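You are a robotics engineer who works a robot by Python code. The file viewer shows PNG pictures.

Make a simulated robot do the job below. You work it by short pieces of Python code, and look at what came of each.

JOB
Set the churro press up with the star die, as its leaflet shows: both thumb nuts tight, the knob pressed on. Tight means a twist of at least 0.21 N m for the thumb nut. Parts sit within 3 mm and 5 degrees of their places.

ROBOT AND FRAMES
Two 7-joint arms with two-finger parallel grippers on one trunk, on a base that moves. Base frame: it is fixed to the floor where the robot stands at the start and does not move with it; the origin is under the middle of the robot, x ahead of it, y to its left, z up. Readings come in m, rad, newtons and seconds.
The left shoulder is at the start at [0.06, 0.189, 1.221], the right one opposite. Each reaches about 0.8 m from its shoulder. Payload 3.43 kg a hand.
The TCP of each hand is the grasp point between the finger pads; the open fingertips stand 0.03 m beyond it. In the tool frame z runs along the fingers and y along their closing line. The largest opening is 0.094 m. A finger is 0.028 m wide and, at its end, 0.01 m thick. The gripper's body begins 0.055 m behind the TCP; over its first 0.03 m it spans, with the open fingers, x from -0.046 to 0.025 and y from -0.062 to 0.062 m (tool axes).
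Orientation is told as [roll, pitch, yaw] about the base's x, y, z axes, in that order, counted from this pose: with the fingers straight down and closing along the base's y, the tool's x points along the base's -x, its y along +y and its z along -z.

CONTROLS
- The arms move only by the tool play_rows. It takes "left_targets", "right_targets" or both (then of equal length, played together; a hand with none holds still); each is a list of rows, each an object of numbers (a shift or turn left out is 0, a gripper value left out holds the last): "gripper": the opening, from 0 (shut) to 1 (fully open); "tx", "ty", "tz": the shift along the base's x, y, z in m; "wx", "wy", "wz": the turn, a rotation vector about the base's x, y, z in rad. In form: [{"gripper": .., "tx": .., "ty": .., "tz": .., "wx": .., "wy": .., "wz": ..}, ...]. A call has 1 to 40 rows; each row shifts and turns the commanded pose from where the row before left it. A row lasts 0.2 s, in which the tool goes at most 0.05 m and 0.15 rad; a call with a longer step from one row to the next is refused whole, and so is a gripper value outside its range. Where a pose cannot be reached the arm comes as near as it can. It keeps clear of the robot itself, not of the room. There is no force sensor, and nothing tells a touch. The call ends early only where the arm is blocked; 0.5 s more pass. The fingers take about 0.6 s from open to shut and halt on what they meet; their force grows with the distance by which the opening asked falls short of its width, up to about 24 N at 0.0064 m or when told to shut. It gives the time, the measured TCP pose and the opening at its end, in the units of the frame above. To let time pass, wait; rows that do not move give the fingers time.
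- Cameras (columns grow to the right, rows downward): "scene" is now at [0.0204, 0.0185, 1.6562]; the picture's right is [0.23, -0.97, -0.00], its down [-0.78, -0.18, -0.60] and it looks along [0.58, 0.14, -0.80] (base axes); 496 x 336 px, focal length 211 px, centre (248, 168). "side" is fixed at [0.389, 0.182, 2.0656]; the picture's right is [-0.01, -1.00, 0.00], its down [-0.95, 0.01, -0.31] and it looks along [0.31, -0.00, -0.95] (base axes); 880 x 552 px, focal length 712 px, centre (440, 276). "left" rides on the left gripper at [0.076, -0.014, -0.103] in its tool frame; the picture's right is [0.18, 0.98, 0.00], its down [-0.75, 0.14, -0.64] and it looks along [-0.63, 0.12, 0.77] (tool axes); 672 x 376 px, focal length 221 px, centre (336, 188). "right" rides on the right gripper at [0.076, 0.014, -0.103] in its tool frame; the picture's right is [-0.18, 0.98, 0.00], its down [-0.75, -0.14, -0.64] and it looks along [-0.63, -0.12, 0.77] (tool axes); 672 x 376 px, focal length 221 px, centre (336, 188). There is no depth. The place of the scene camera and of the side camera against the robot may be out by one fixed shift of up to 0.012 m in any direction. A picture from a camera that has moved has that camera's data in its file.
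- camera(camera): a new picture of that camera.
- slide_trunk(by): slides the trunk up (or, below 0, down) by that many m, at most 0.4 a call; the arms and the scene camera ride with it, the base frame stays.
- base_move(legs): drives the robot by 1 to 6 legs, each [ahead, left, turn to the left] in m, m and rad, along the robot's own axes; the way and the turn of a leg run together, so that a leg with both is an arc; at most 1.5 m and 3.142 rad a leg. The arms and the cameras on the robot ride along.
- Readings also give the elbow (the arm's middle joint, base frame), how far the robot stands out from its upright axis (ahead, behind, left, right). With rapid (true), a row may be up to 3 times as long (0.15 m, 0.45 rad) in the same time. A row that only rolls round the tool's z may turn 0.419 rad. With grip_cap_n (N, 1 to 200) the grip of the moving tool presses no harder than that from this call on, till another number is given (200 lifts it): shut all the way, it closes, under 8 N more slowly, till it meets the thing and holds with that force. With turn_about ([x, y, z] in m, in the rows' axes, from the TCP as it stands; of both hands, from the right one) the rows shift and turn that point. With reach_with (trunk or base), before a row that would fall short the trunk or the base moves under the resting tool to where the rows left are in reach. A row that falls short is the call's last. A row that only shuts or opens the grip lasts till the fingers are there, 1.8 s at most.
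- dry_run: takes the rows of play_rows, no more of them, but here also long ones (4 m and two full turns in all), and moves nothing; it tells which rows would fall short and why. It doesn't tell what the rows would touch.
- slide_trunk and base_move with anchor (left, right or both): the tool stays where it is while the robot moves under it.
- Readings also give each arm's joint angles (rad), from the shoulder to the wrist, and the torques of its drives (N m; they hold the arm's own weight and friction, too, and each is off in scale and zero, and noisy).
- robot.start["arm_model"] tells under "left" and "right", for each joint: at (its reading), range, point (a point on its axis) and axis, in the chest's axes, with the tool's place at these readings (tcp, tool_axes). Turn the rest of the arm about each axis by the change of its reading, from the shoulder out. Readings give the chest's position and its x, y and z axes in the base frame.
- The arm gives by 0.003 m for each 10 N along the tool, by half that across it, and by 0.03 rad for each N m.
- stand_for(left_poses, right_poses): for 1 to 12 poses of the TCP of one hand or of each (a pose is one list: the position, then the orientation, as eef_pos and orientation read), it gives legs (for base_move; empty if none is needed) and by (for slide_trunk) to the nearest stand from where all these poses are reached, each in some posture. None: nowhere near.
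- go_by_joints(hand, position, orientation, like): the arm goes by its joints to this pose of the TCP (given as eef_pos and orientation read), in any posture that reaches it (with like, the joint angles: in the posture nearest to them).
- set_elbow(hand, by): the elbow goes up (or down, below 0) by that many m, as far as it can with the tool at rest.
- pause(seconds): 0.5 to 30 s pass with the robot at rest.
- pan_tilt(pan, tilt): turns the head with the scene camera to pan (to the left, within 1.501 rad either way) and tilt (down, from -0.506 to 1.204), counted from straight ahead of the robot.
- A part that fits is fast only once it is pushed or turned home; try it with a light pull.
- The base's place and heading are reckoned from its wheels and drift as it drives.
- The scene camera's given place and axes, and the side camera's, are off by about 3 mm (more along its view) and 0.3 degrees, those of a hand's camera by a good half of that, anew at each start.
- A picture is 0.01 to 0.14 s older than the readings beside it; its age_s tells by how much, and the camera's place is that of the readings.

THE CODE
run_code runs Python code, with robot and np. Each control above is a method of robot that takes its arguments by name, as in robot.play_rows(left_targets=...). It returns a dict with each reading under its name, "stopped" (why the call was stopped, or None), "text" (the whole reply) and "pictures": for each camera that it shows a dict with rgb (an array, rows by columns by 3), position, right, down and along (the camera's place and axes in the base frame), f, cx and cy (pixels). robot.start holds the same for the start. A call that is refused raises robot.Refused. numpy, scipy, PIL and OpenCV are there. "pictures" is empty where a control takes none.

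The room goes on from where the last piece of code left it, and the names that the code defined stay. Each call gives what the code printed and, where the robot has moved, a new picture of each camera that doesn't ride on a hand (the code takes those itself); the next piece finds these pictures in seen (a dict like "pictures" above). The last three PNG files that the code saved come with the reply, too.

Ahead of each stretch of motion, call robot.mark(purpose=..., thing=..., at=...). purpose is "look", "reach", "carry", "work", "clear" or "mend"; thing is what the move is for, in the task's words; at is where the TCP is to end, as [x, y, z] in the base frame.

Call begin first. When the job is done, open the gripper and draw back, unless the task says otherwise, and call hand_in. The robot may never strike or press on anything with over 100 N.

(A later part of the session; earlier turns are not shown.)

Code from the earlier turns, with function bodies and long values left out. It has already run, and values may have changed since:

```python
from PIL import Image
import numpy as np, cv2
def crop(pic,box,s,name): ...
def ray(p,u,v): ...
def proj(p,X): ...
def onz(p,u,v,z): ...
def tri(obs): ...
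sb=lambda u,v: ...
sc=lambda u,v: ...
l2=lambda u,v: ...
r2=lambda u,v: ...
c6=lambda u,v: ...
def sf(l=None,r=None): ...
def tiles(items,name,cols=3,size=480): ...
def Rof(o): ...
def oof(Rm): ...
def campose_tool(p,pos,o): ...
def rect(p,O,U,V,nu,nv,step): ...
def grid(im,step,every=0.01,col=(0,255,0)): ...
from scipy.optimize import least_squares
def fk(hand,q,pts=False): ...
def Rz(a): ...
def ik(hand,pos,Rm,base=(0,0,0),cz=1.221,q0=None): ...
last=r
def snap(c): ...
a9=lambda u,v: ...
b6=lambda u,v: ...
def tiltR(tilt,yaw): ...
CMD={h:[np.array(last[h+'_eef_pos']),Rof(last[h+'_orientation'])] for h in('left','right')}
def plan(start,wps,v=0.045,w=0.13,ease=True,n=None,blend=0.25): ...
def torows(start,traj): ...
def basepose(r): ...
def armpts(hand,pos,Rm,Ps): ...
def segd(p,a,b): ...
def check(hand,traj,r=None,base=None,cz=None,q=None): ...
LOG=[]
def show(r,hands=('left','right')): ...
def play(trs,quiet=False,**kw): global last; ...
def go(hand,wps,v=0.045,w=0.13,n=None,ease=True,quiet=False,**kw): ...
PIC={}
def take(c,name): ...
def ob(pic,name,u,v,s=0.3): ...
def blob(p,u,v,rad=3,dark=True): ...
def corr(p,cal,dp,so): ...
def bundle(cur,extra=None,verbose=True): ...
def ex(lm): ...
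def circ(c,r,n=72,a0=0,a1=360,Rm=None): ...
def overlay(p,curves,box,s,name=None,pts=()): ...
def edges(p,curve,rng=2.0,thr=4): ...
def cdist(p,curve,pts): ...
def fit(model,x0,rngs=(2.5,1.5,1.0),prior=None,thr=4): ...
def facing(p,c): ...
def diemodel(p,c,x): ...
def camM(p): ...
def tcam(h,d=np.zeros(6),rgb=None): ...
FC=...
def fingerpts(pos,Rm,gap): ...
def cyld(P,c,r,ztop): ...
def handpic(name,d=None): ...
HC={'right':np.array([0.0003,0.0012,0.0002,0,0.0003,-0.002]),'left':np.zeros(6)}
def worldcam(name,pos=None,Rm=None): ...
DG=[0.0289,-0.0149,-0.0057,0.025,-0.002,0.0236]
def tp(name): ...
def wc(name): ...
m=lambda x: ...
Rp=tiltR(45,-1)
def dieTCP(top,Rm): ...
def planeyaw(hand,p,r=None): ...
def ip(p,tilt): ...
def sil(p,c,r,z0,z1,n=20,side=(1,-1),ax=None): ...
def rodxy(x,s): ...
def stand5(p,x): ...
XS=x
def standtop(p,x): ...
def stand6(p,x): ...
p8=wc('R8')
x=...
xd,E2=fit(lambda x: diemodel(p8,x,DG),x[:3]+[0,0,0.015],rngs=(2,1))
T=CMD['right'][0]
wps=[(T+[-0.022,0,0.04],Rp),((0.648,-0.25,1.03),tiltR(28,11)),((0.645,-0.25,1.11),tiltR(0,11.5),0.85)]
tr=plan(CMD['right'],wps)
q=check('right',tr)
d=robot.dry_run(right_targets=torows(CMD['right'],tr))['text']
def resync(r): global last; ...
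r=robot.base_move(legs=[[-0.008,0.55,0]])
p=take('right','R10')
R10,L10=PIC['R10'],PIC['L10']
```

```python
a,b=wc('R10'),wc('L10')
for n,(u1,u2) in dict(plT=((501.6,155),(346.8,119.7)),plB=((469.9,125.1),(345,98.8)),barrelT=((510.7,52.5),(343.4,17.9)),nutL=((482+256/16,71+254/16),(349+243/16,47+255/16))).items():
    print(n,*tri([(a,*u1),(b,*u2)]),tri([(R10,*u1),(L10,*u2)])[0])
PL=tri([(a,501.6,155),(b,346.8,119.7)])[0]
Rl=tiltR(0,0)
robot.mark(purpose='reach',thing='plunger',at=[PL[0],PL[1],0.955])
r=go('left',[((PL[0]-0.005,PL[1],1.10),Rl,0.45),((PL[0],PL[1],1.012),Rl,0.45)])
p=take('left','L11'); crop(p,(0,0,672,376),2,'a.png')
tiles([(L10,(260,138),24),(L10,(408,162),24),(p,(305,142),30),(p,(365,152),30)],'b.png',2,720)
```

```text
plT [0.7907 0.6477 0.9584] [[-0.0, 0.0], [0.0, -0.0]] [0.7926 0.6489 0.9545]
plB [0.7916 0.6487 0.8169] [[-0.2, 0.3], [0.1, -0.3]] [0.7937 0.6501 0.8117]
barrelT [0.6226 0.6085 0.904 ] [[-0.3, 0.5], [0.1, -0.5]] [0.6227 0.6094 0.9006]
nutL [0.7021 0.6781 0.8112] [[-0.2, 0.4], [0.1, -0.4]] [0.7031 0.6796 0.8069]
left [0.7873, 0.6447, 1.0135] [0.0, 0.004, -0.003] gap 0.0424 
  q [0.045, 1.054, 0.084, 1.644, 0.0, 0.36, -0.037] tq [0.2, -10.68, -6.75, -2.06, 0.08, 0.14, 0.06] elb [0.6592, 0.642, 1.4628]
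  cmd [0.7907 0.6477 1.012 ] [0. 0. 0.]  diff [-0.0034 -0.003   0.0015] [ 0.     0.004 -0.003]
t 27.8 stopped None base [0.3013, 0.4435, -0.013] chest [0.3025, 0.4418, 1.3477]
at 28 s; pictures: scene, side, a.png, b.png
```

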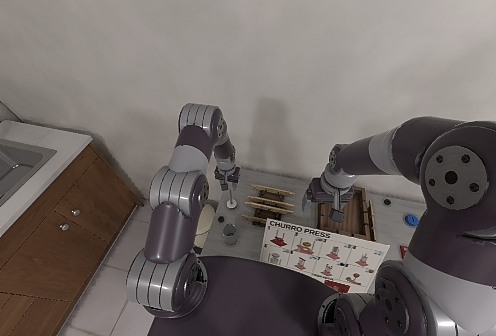

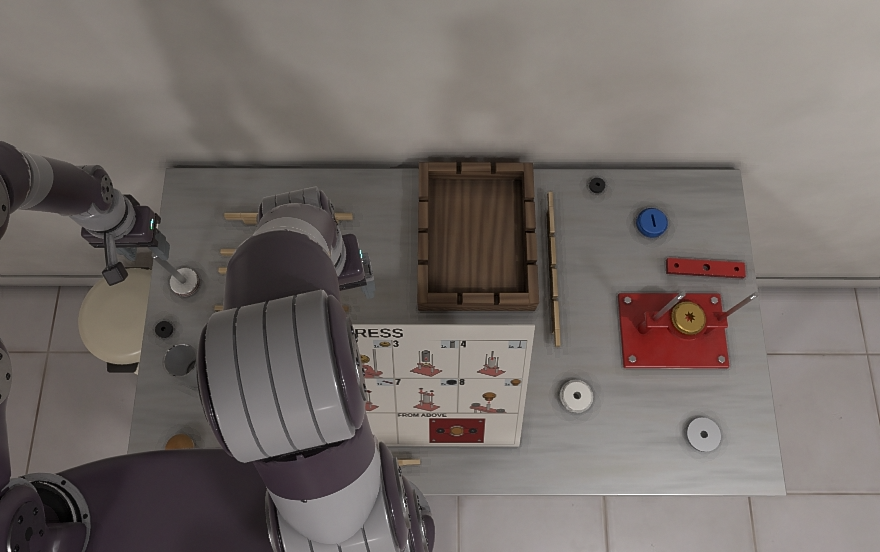

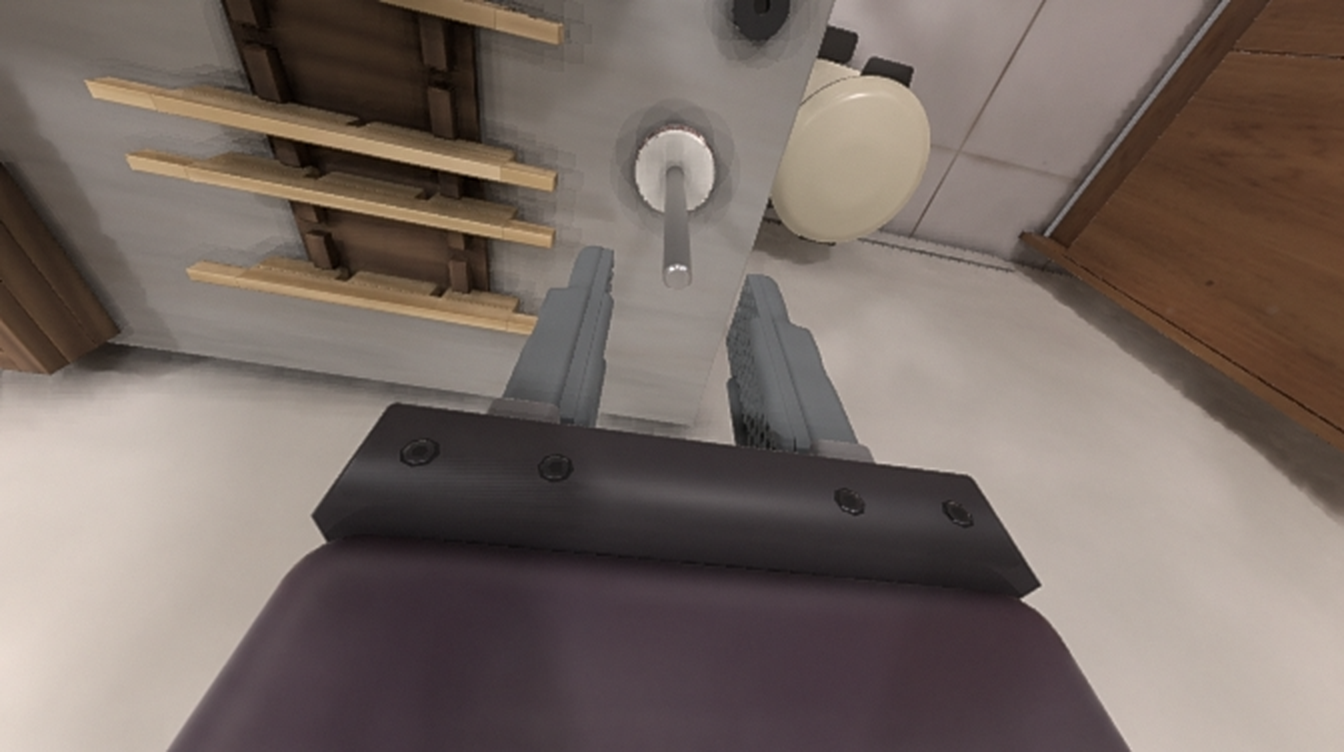

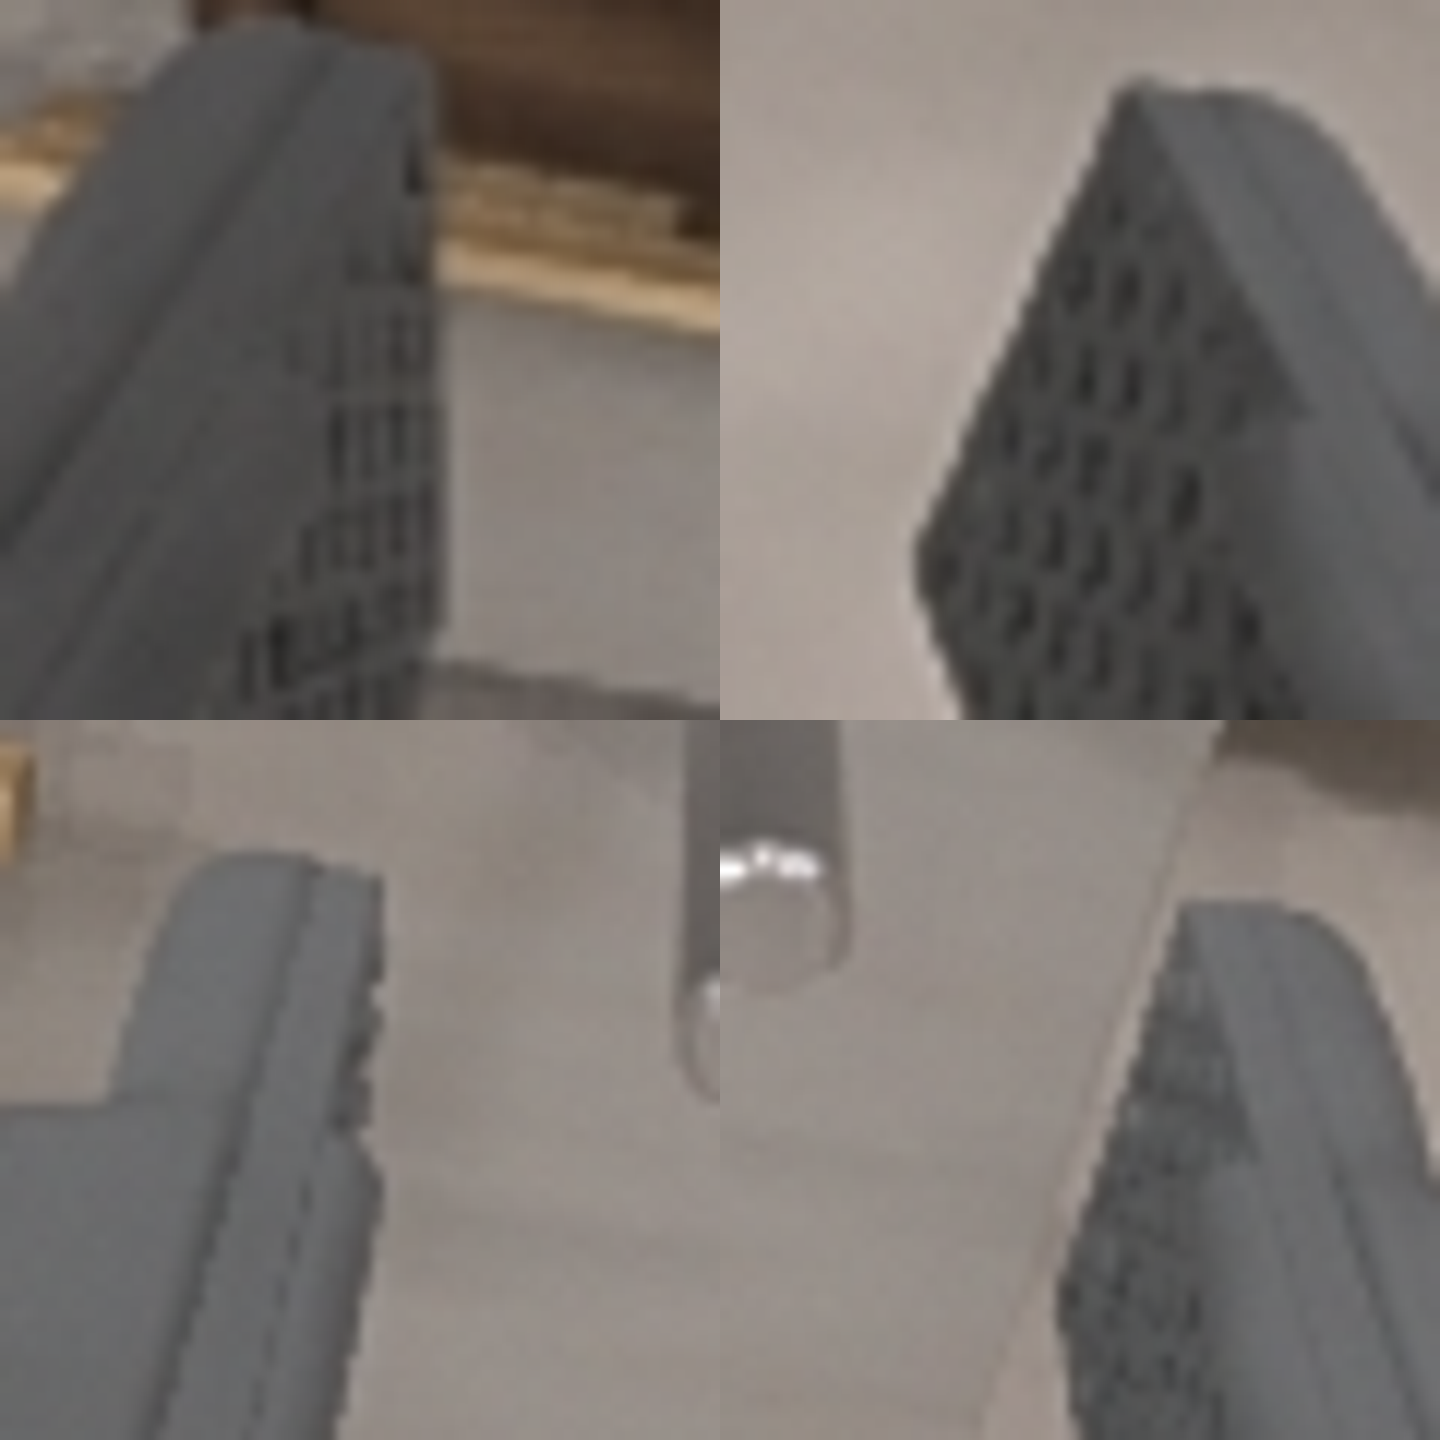

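```python
FL=[(0.094,-1,1,236+430/15,114+62/15),(0.094,-1,-1,236+447/15,114+628/15),(0.094,1,1,384+408/15,138+72/15),(0.094,1,-1,384+190/15,138+555/15),
    (0.0424,-1,1,275+386/12,112+154/12),(0.0424,1,1,335+463/12,122+177/12),(0.0424,1,-1,335+335/12,122+580/12)]
def f(x):
    r=[]
    for h,F,d in(('left',FL,x[:6]),('right',FC,x[6:12])):
        c=tcam(h,d); r+=list(np.ravel([(proj(c,[sx*(0.014+x[14]),sy*(g/2+x[12]),0.03+x[13]])-[u,v])/0.3 for g,sy,sx,u,v in F]))+list(d[:3]/0.0015)+list(d[3:]/0.002)
    return np.r_[r,x[12]/0.002,x[13]/0.0015,x[14]/0.001]
s=least_squares(f,np.zeros(15),x_scale=1e-3); print(s.x*1000,s.cost); print(np.round(s.fun[:14]*0.3,1))
HC['left']=s.x[:6].copy(); print(HC)
p=wc('L11')
def plmodel(p,x):
    c=np.array(x[:3]); rd,rr,h=x[3:6]; a=facing(p,c)
    return [(p,circ(c,rd,20,a+100,a+150)),(p,circ(c,rd,20,a-150,a-100)),(p,circ(c,rd,30,a-80,a+80))]+sil(p,c,rr,c[2]+0.02,c[2]+h-0.01,20)+[(p,circ(c+[0,0,h],rr-0.0005,12,a+120,a+240))]
x0=np.r_[0.791,0.647,0.819,0.0245,0.005,0.14]
overlay(p,[c for _,c in plmodel(p,x0)],(300,50,380,155),10,'a.png')
x,E=fit(lambda x:plmodel(p,x),x0,rngs=(3,2,1),prior=lambda x:[(x[2]-0.819)/0.002,(x[2]+x[5]-0.9595)/0.002])
overlay(p,[c for _,c in plmodel(p,x)],(300,50,380,155),10,'b.png',np.vstack(E))
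print(x[:3]-tp('L11')[0])
```

```text
[-1.0098 -0.6458 -0.1845 -0.7148 -0.8689  3.6095 -0.0071  1.3812  1.5423 -0.016   0.4656 -2.869   0.5524 -1.3578 -0.3278] 13.67221180536602
[ 0.3 -0.3 -0.  -0.3 -0.1  0.2 -0.1  0.5 -0.2  0.2  0.1 -0.2 -0.   0. ]
{'right': array([ 0.0003,  0.0012,  0.0002,  0.    ,  0.0003, -0.002 ]), 'left': array([-0.001 , -0.0006, -0.0002, -0.0007, -0.0009,  0.0036])}
fit [0.7923 0.6472 0.819  0.0252 0.0058 0.1405] sd mm [0.18 0.05 0.66 0.03 0.05 0.44] rms px [(20, 0.17), (20, 0.2), (29, 0.16), (19, 0.11), (20, 0.27), (12, 0.4)]
[ 0.005   0.0025 -0.1945]
at 28 s; pictures: a.png, b.png
```

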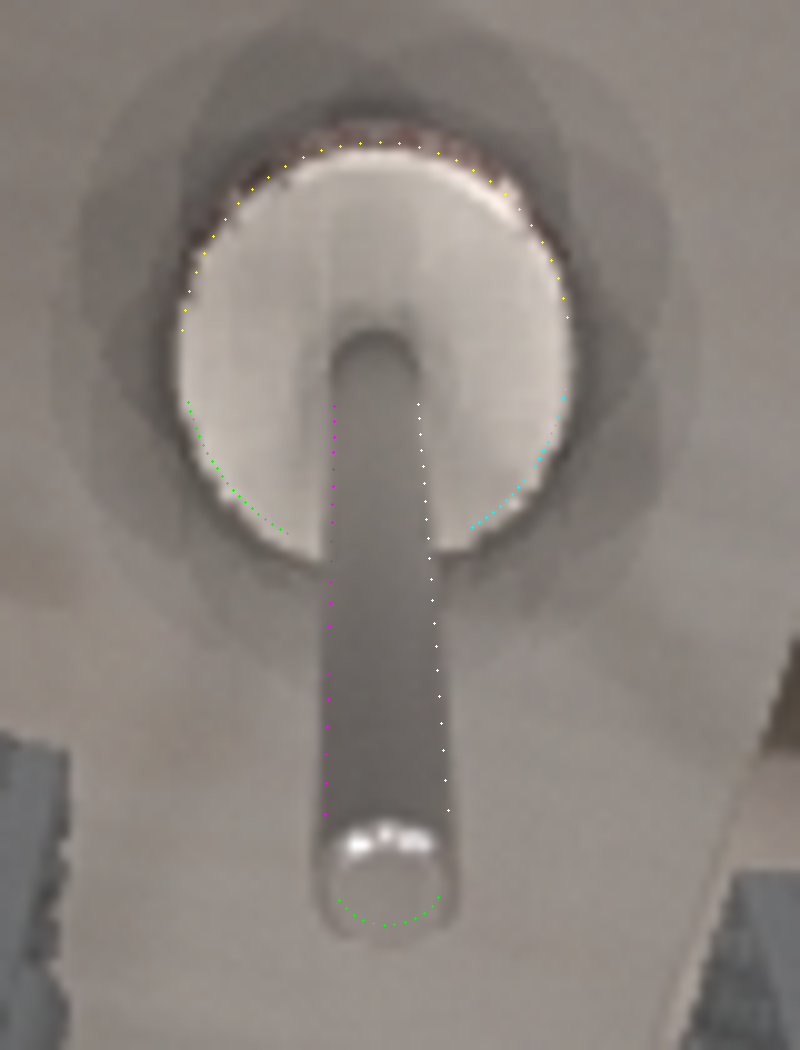

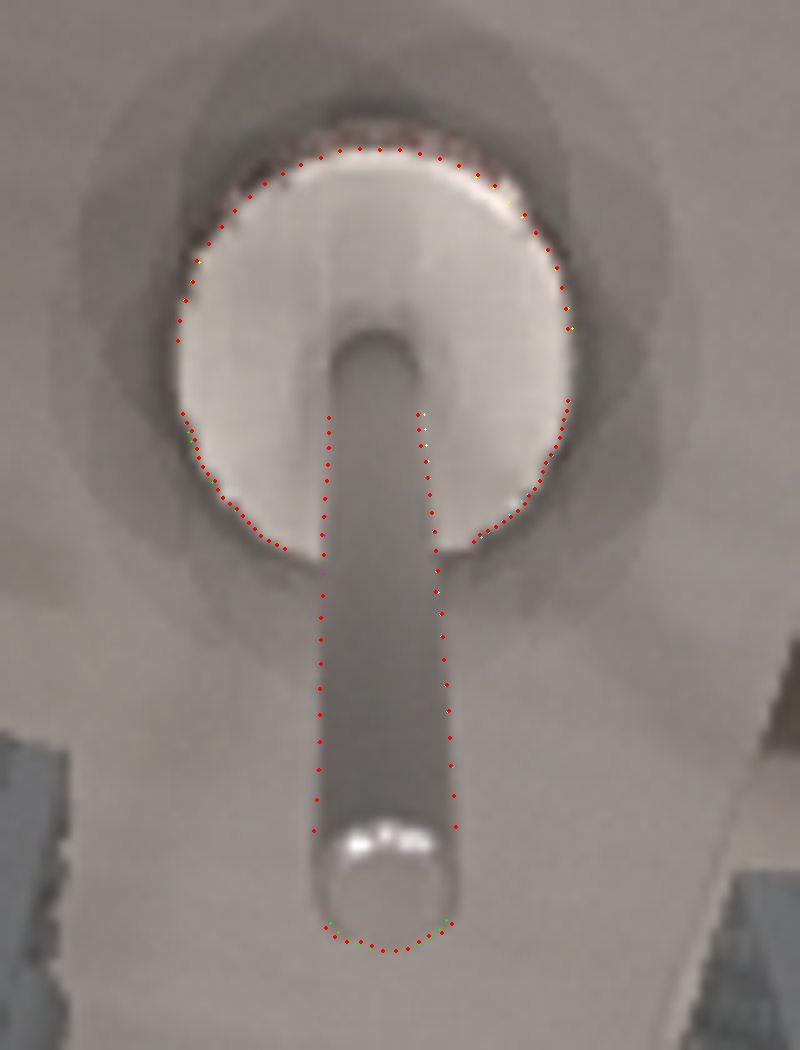

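```python
T=CMD['left'][0]+[0.0045,0.0023,-0.064]
tr=plan(CMD['left'],[(T+[0,0,0.04],Rl),(T,Rl,0.35)],v=0.03)+[(T,Rl,0.0)]
r=play({'left':tr})
p=take('left','L12'); p=wc('L12')
PLG=x[3:6].copy()
def plheld(p,x):
    c=np.array(x[:3]); rd,rr,h=PLG; a=facing(p,c)
    return [(p,circ(c,rd,20,a+100,a+140)),(p,circ(c,rd,20,a-140,a-100)),(p,circ(c,rd,30,a-80,a+80))]+sil(p,c,rr,c[2]+0.03,c[2]+0.085,20)
x,E=fit(lambda x:plheld(p,x),np.r_[0.7923,0.647,0.819],rngs=(3,2,1))
overlay(p,[c for _,c in plheld(p,x)],(280,50,400,230),6,'b.png',np.vstack(E))
print(tp('L12')[1].T@(x[:3]-tp('L12')[0]))
```

```text
left [0.7956, 0.6471, 0.947] [0.001, -0.004, -0.003] gap 0.0116 
  q [0.049, 1.248, 0.099, 1.477, -0.003, 0.314, -0.038] tq [0.31, -11.43, -6.64, -1.64, 0.18, 0.1, 0.03] elb [0.6751, 0.6422, 1.399]
  cmd [0.7952 0.65   0.948 ] [0. 0. 0.]  diff [ 0.0004 -0.0029 -0.001 ] [ 0.001 -0.004 -0.003]
t 29.4 stopped None base [0.3013, 0.4435, -0.013] chest [0.3026, 0.4419, 1.3477]
fit [0.7937 0.6474 0.8196] sd mm [0.12 0.04 0.37] rms px [(20, 0.04), (20, 0.22), (30, 0.24), (18, 0.23), (19, 0.23)]
[0.0024 0.0001 0.1274]
at 29 s; pictures: scene, side, b.png
```

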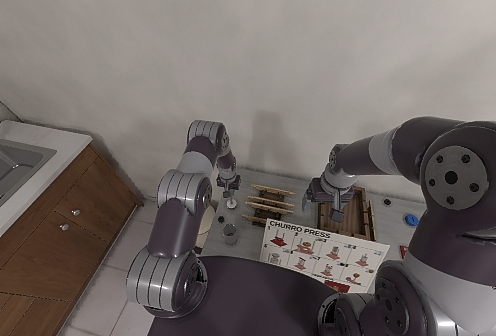

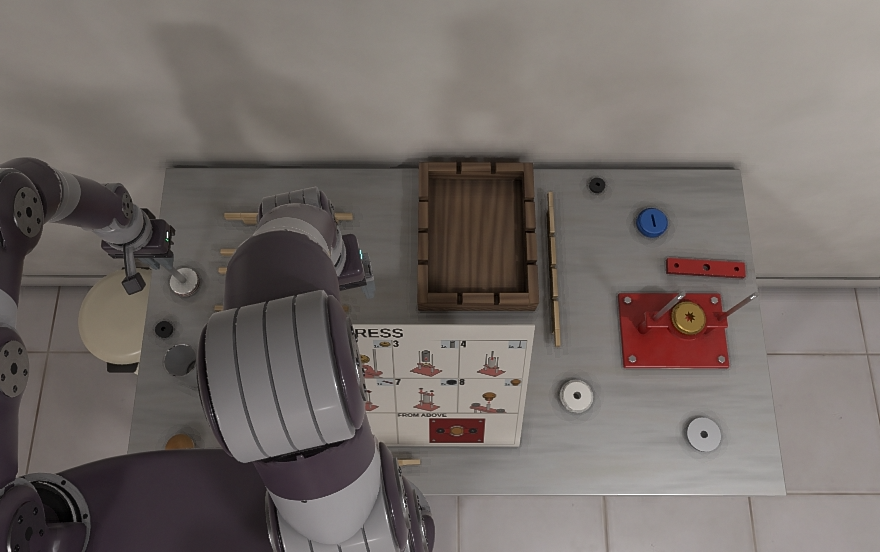

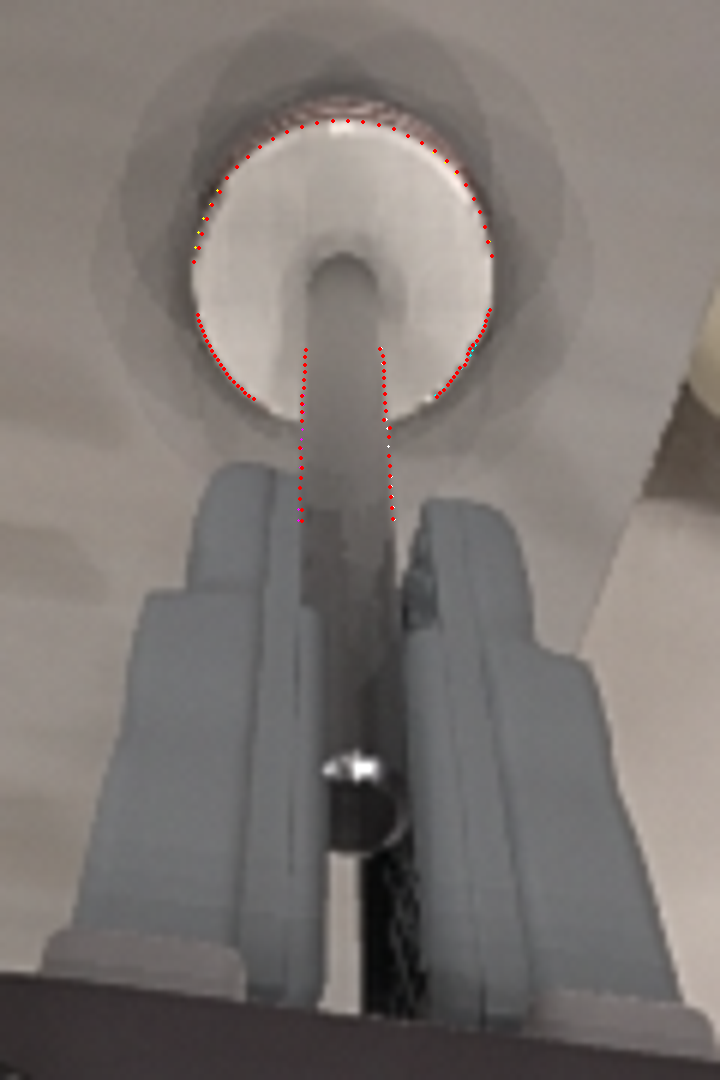

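```python
BA=np.array([0.6230,0.6085,0.904]); Rb=tiltR(0,45)
tl=plan(CMD['left'],[(CMD['left'][0]+[0,0.005,0.06],Rl),((0.76,0.79,1.13),tiltR(0,10)),((0.70,0.81,1.26),tiltR(0,15))])
tr=plan(CMD['right'],[((0.63,0.50,1.20),tiltR(0,30),0.85),((BA[0],BA[1],1.10),Rb),((BA[0],BA[1],0.965),Rb)])
tr=[(CMD['right'][0],CMD['right'][1],None)]*1+tr
def pairclear(tl,tr):
    b,c=basepose(last); q={h:np.array(last[h+'_joint angles']) for h in CMD}; n=max(len(tl),len(tr)); out=[]
    for i in range(n):
        S_={}
        for h,t in(('left',tl),('right',tr)):
            p,Rm,g=t[min(i,len(t)-1)]; q[h],e,ea,Ps=ik(h,p,Rm,b,c,q[h]); S_[h]=armpts(h,p,Rm,Ps)+[(p,0.03,'tcp'),(Ps[3],0.06,'elb')]
        A=np.array([x[0] for x in S_['left']]);B=np.array([x[0] for x in S_['right']]); ra=np.array([x[1] for x in S_['left']]);rb=np.array([x[1] for x in S_['right']])
        out.append(round(float((np.linalg.norm(A[:,None]-B,axis=2)-ra[:,None]-rb).min()),3))
    return out
pc_=pairclear(tl,tr); print(pc_)
def pad(t,n): return list(t)+[(t[-1][0],t[-1][1],None)]*(n-len(t))
def dry(trs):
    n=max(len(t) for t in trs.values())
    d=robot.dry_run(**{h+'_targets':torows(CMD[h],pad(t,n)) for h,t in trs.items()})['text']; print(d); return d.startswith('every row')
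if dry({'left':tl,'right':tr}) and min(pc_)>0.04:
    robot.mark(purpose='reach',thing='barrel (left hand lifts the plunger)',at=[BA[0],BA[1],0.908])
    r=play({'left':tl,'right':tr})
    p=take('right','R13'); crop(p,(0,0,672,376),2,'a.png')
    p=take('left','L13'); crop(p,(0,0,672,376),2,'b.png')
```

```text
[0.21, 0.206, 0.192, 0.179, 0.168, 0.147, 0.122, 0.113, 0.112, 0.117, 0.133, 0.151, 0.158]
every row is in reach
left [0.6972, 0.8086, 1.2633] [-0.003, -0.002, 0.264] gap 0.0116 
  q [0.499, 0.405, -0.019, 1.934, 0.003, 0.82, -0.227] tq [0.36, -7.9, -6.88, -4.1, 0.14, 0.18, 0.03] elb [0.5011, 0.7029, 1.627]
  cmd [0.7  0.81 1.26] [0.     0.     0.2618]  diff [-0.0028 -0.0014  0.0033] [-0.0024 -0.0027  0.0022]
right [0.6237, 0.606, 0.9663] [0.005, 0.001, 0.785] gap 0.0797 
  q [-0.935, 1.148, 0.229, 1.384, 0.012, 0.377, 0.129] tq [0.07, -17.72, -8.89, -2.94, 0.01, 0.01, -0.04] elb [0.5442, 0.4975, 1.409]
  cmd [0.623  0.6085 0.965 ] [0.     0.     0.7854]  diff [ 0.0007 -0.0025  0.0013] [ 0.0028  0.0042 -0.0004]
t 33.2 stopped None base [0.3013, 0.4435, -0.013] chest [0.3011, 0.4437, 1.3484]
at 33 s; pictures: scene, side, a.png, b.png
```

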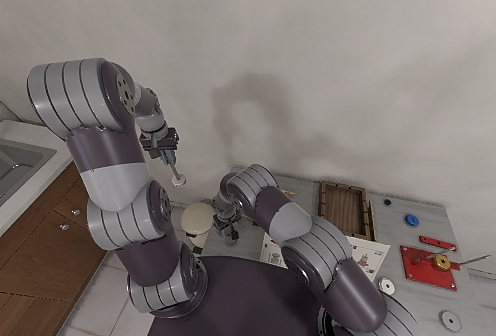

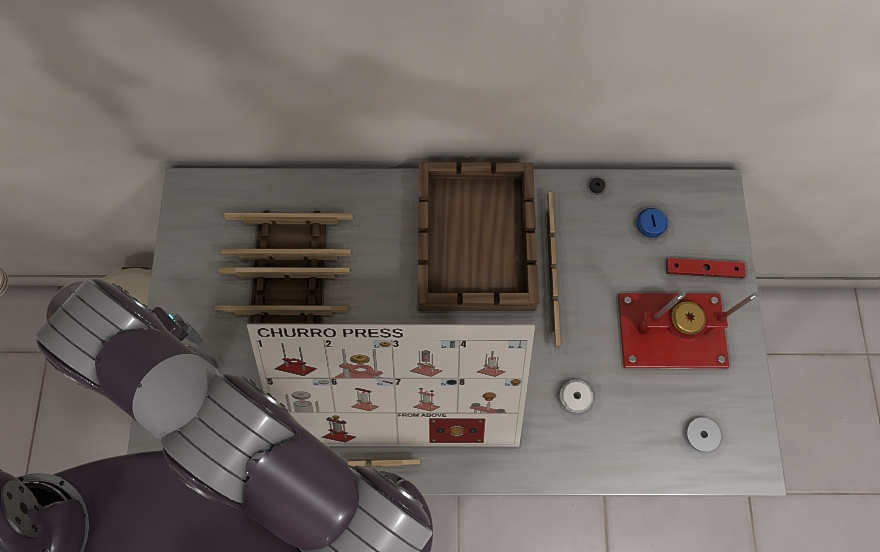

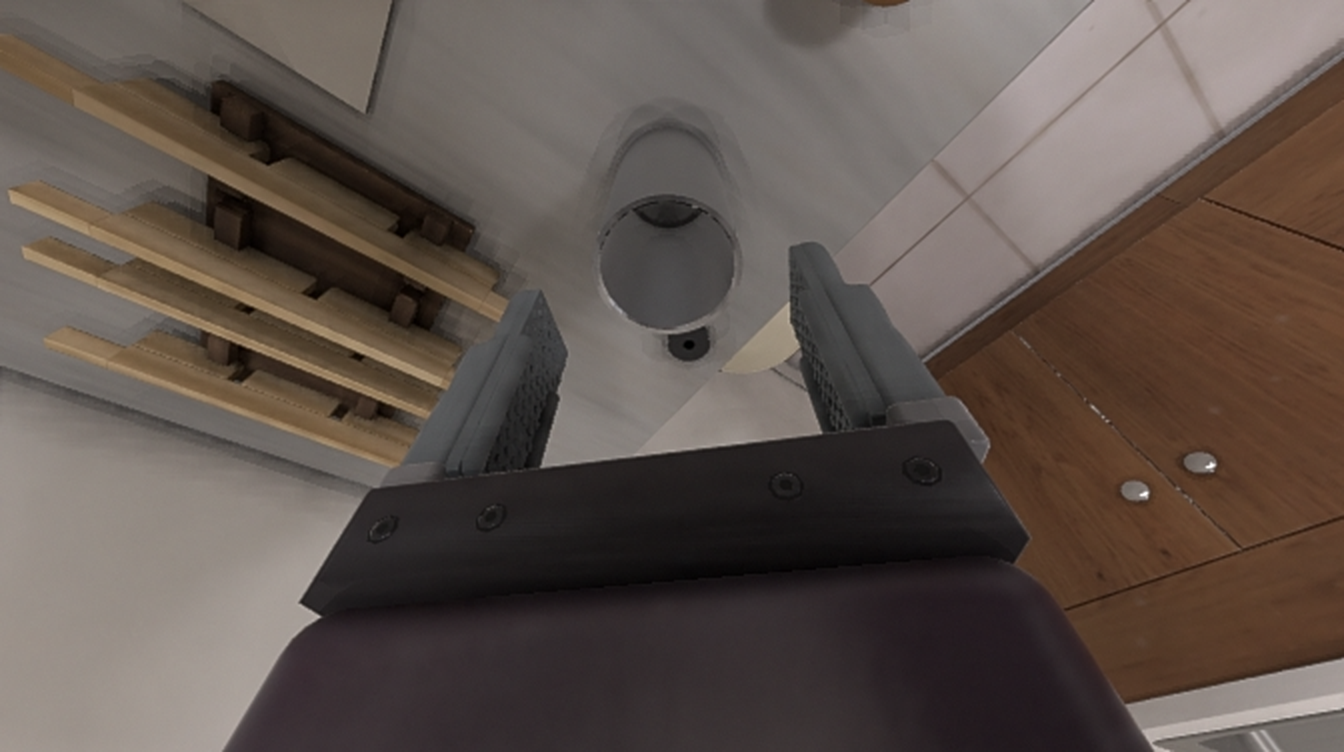

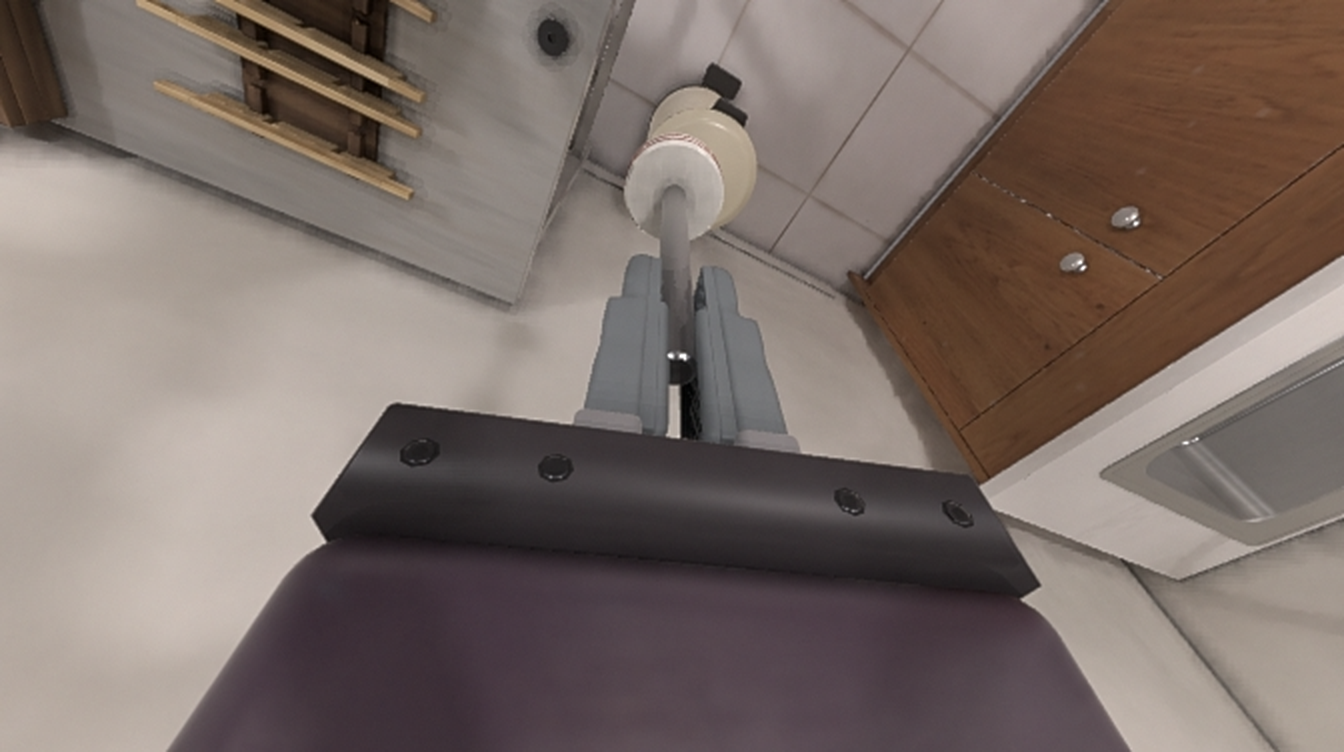

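```python
p=wc('R13')
def bamodel(p,x):
    c=np.array(x[:3]); ro,h=x[3:5]; a=facing(p,c)
    return [(p,circ(c,ro,50,a+95,a+265)),(p,circ(c-[0,0,h],ro,30,a-65,a+65))]
x0=np.r_[BA,0.0285,0.104]
overlay(p,[c for _,c in bamodel(p,x0)],(285,45,385,185),8,'a.png')
x,E=fit(lambda x:bamodel(p,x),x0,rngs=(3,2,1),prior=lambda x:[(x[2]-x[4]-0.8007)/0.0005])
overlay(p,[c for _,c in bamodel(p,x)],(285,45,385,185),8,'b.png',np.vstack(E))
print(x[:3]-tp('R13')[0])
```

```text
fit [0.6271 0.6089 0.8974 0.0307 0.0967] sd mm [0.36 0.27 1.28 0.36 1.25] rms px [(32, 0.48), (19, 0.22)]
[ 0.0034  0.0029 -0.0689]
at 33 s; pictures: a.png, b.png
```

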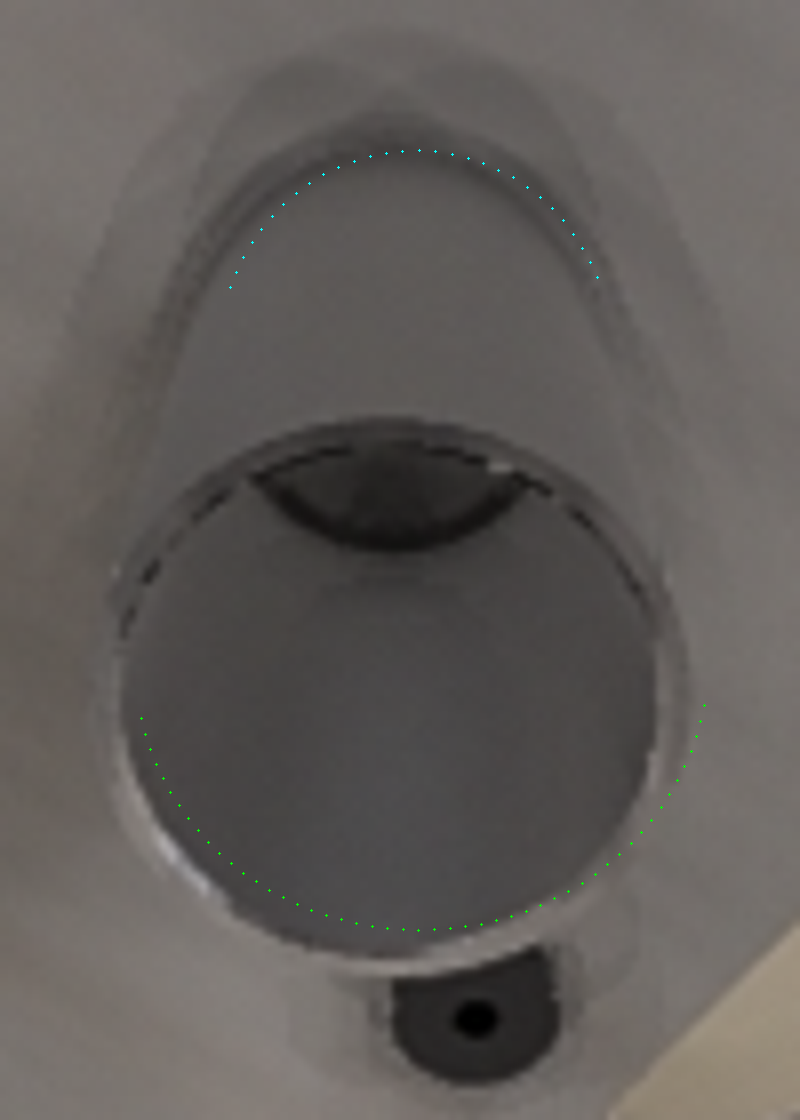

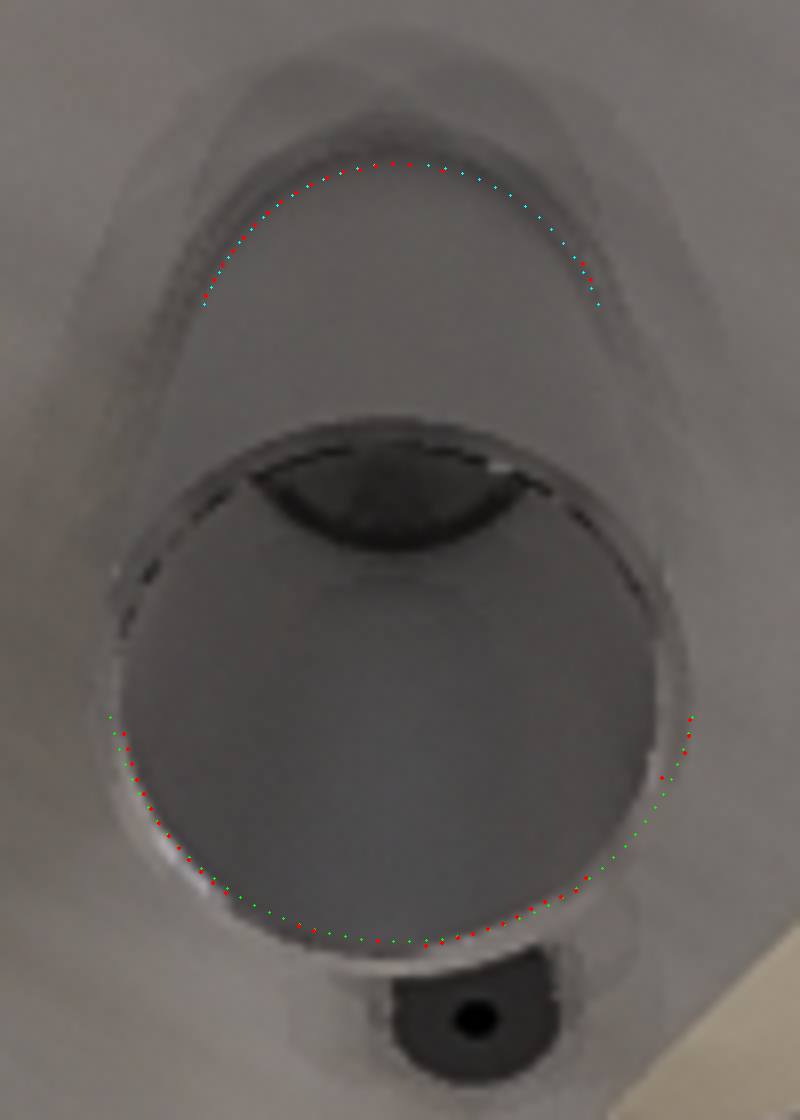

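```python
def c8(pts,o,s): return np.array(pts,float)/s+o
def fitpts(model,x0,ptsl,prior=None):
    def f(x):
        r=[cdist(p,cv,e)/0.3 for (p,cv),e in zip(model(x),ptsl)]
        if prior: r.append(np.atleast_1d(prior(x)))
        return np.concatenate(r)
    s=least_squares(f,x0,x_scale=1e-3); sd=np.sqrt(np.diag(np.linalg.pinv(s.jac.T@s.jac)))
    print('fitpts',s.x,'sd',np.round(sd*1000,2),'res',np.round(s.fun*0.3,1)); return s.x
o=(285,45)
pts=[c8([(390,417),(693,700),(395,978),(250,455),(560,470),(620,895),(180,895)],o,8),c8([(122,700),(657,690),(390,441),(390,957),(560,905),(230,905)],o,8),c8([(390,162),(260,218),(520,205)],o,8),c8([(390,551),(290,520),(490,522)],o,8)]
m=lambda x:[(p,circ(x[:3],x[3])),(p,circ(x[:3],x[5])),(p,circ(x[:3]-[0,0,x[4]],x[3])),(p,circ(x[:3]-[0,0,x[4]],x[6]))]
x=fitpts(m,np.r_[BA,0.029,0.104,0.0265,0.026],pts,prior=lambda x:[(x[2]-x[4]-0.8007)/0.001,(x[6]-0.026)/0.0005])
overlay(p,[c for _,c in m(x)],(285,45,385,185),8,'b.png',np.vstack(pts))
print(x[:3]-tp('R13')[0]); XB=x.copy()
```

```text
fitpts [0.6264 0.6073 0.9083 0.0297 0.108  0.027  0.0248] sd [0.39 0.26 0.94 0.21 0.76 0.19 0.31] res [-0.4  0.1 -0.1  0.3  0.3 -1.1  0.   0.4  1.1 -1.3 -0.1 -0.1  0.1  0.3  0.5  0.1  0.5 -0.3  0.4 -0.1 -0.7]
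[ 0.0027  0.0013 -0.058 ]
at 33 s; pictures: b.png
```

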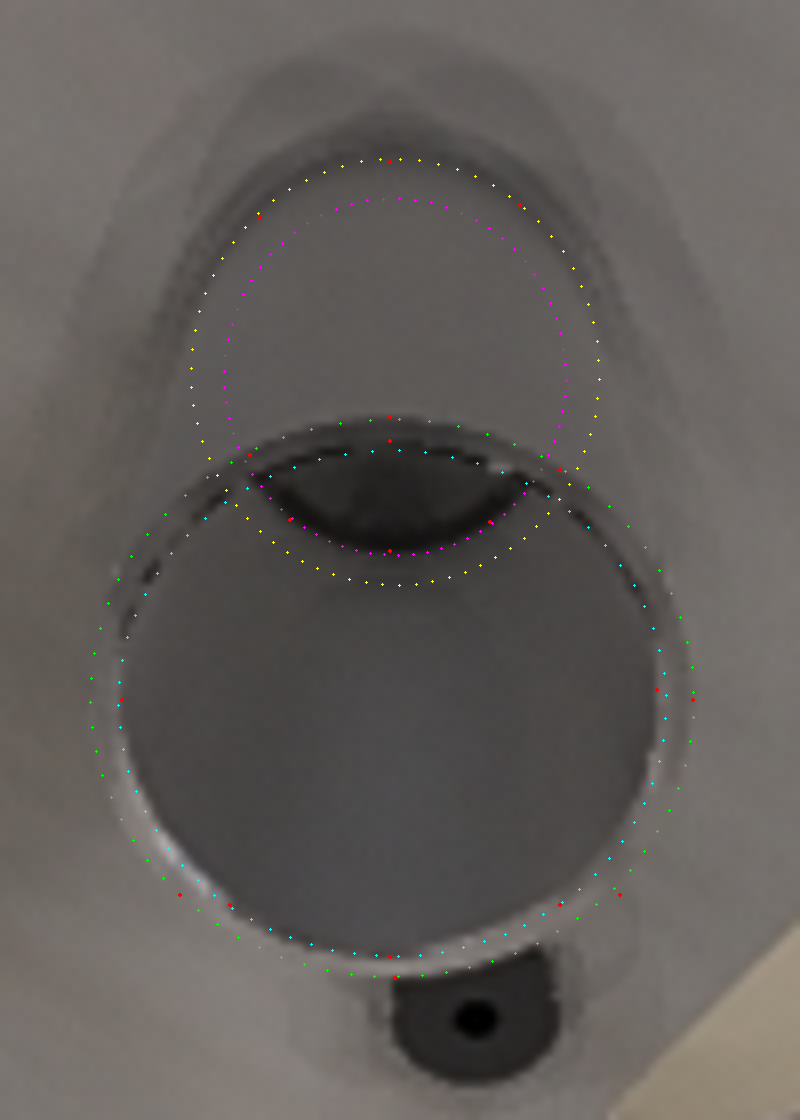

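```python
T=CMD['right'][0]+[0.0024,0.0012,-0.052]
tr=plan(CMD['right'],[(T+[0,0,0.03],Rb),(T,Rb,0.76)],v=0.03)+[(T,Rb,0.0)]
r=play({'right':tr})
p=take('right','R14'); crop(p,(260,40,420,240),5.5,'a.png')
```

```text
right [0.6233, 0.6073, 0.914] [0.001, -0.003, 0.783] gap 0.0571 
  q [-0.941, 1.302, 0.229, 1.258, -0.002, 0.347, 0.147] tq [-0.42, -17.55, -7.91, -2.38, 0.17, 0.19, -0.12] elb [0.5464, 0.505, 1.3637]
  cmd [0.6254 0.6097 0.913 ] [0.     0.     0.7854]  diff [-0.0021 -0.0024  0.001 ] [ 0.0028 -0.0014 -0.0024]
t 35.2 stopped None base [0.3013, 0.4435, -0.013] chest [0.3014, 0.4438, 1.3484]
at 35 s; pictures: scene, side, a.png
```

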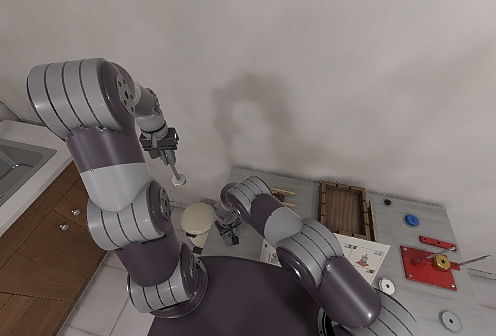

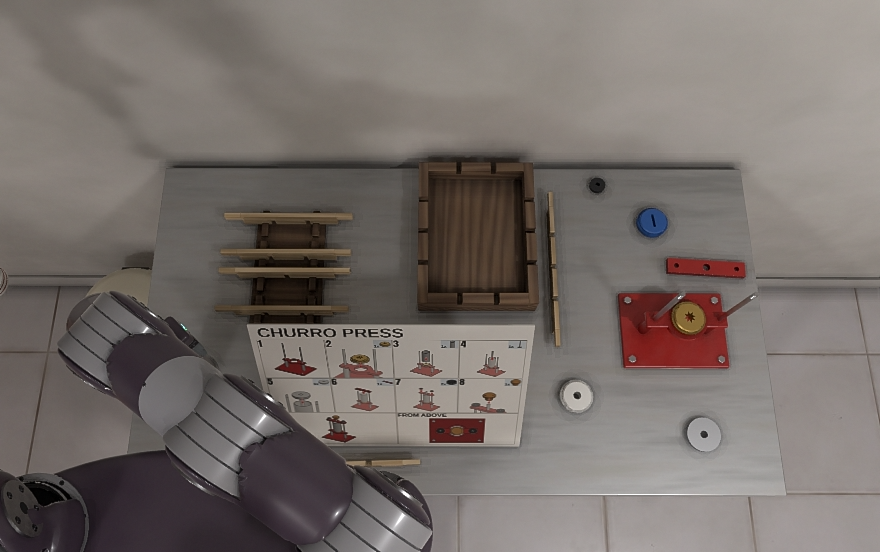

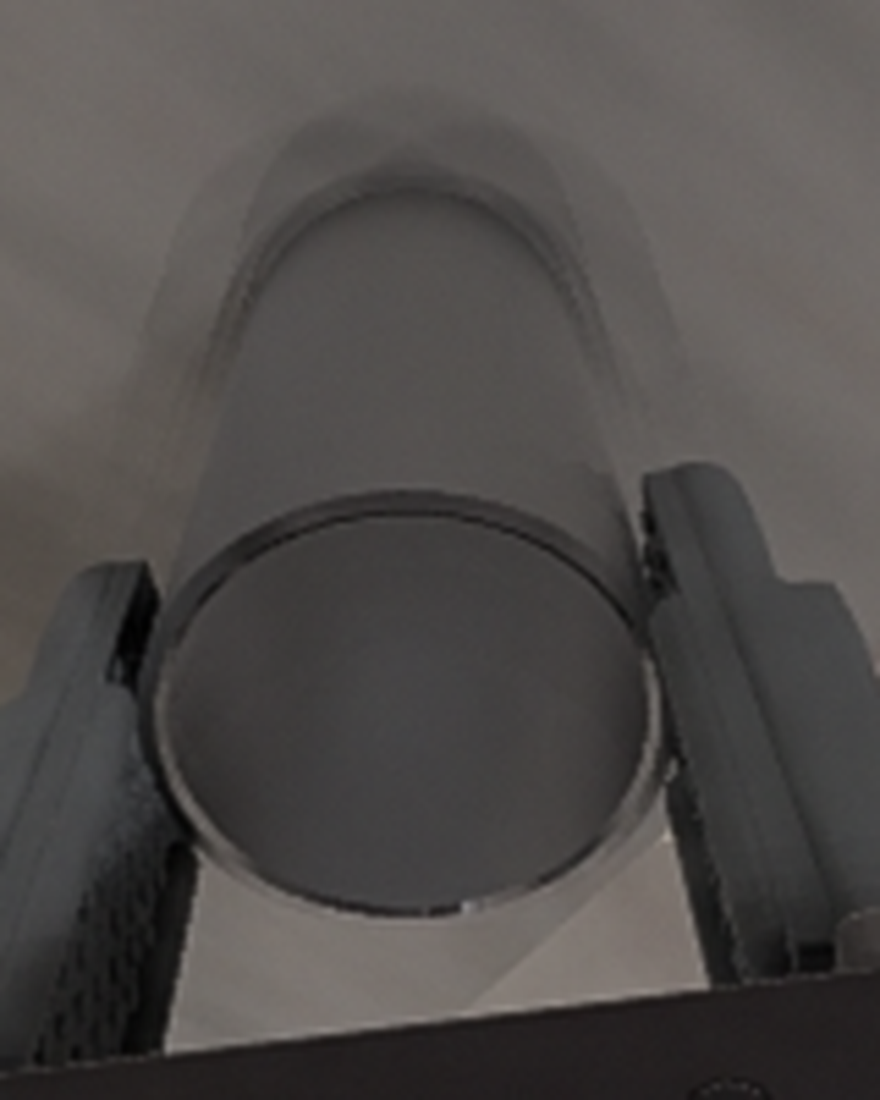

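```python
tr=plan(CMD['right'],[((0.6254,0.6097,1.19),tiltR(0,42)),((0.685,0.357,1.215),tiltR(0,32))])
tl=[(CMD['left'][0],CMD['left'][1],None)]*8+plan(CMD['left'],[((0.68,0.69,1.26),tiltR(0,0))],v=0.035)
pc_=pairclear(tl,tr); print(pc_); print(np.round([t[0] for t in tr],3))
def blo(p): # clearance of barrel foot to the leaflet's top corner
    return min(segd(np.array([0.645,y,1.055]),p+[0,0,-0.116],p)-0.03 for y in np.linspace(0.04,0.465,40))
print([round(blo(t[0]),3) for t in tr])
if dry({'left':tl,'right':tr}) and min(pc_)>0.03 and min(blo(t[0]) for t in tr)>0.01:
    robot.mark(purpose='carry',thing='barrel and plunger',at=[0.688,-0.25,1.01])
    r=play({'left':tl,'right':tr})
    p=take('right','R15'); crop(p,(260,40,420,240),5.5,'a.png')
```

```text
[0.169, 0.151, 0.129, 0.112, 0.106, 0.108, 0.116, 0.128, 0.134, 0.136, 0.145, 0.157, 0.18, 0.194]
[[0.625 0.61  0.936]
 [0.625 0.61  0.979]
 [0.625 0.61  1.021]
 [0.625 0.61  1.063]
 [0.626 0.606 1.102]
 [0.629 0.595 1.135]
 [0.633 0.578 1.161]
 [0.639 0.554 1.181]
 [0.646 0.523 1.195]
 [0.655 0.486 1.202]
 [0.664 0.445 1.206]
 [0.674 0.404 1.21 ]
 [0.682 0.371 1.214]
 [0.685 0.357 1.215]]
[np.float64(0.158), np.float64(0.135), np.float64(0.12), np.float64(0.116), np.float64(0.112), np.float64(0.101), np.float64(0.084), np.float64(0.06), np.float64(0.033), np.float64(0.009), np.float64(0.01), np.float64(0.019), np.float64(0.026), np.float64(0.029)]
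every row is in reach
at 35 s; pictures: scene, side
```

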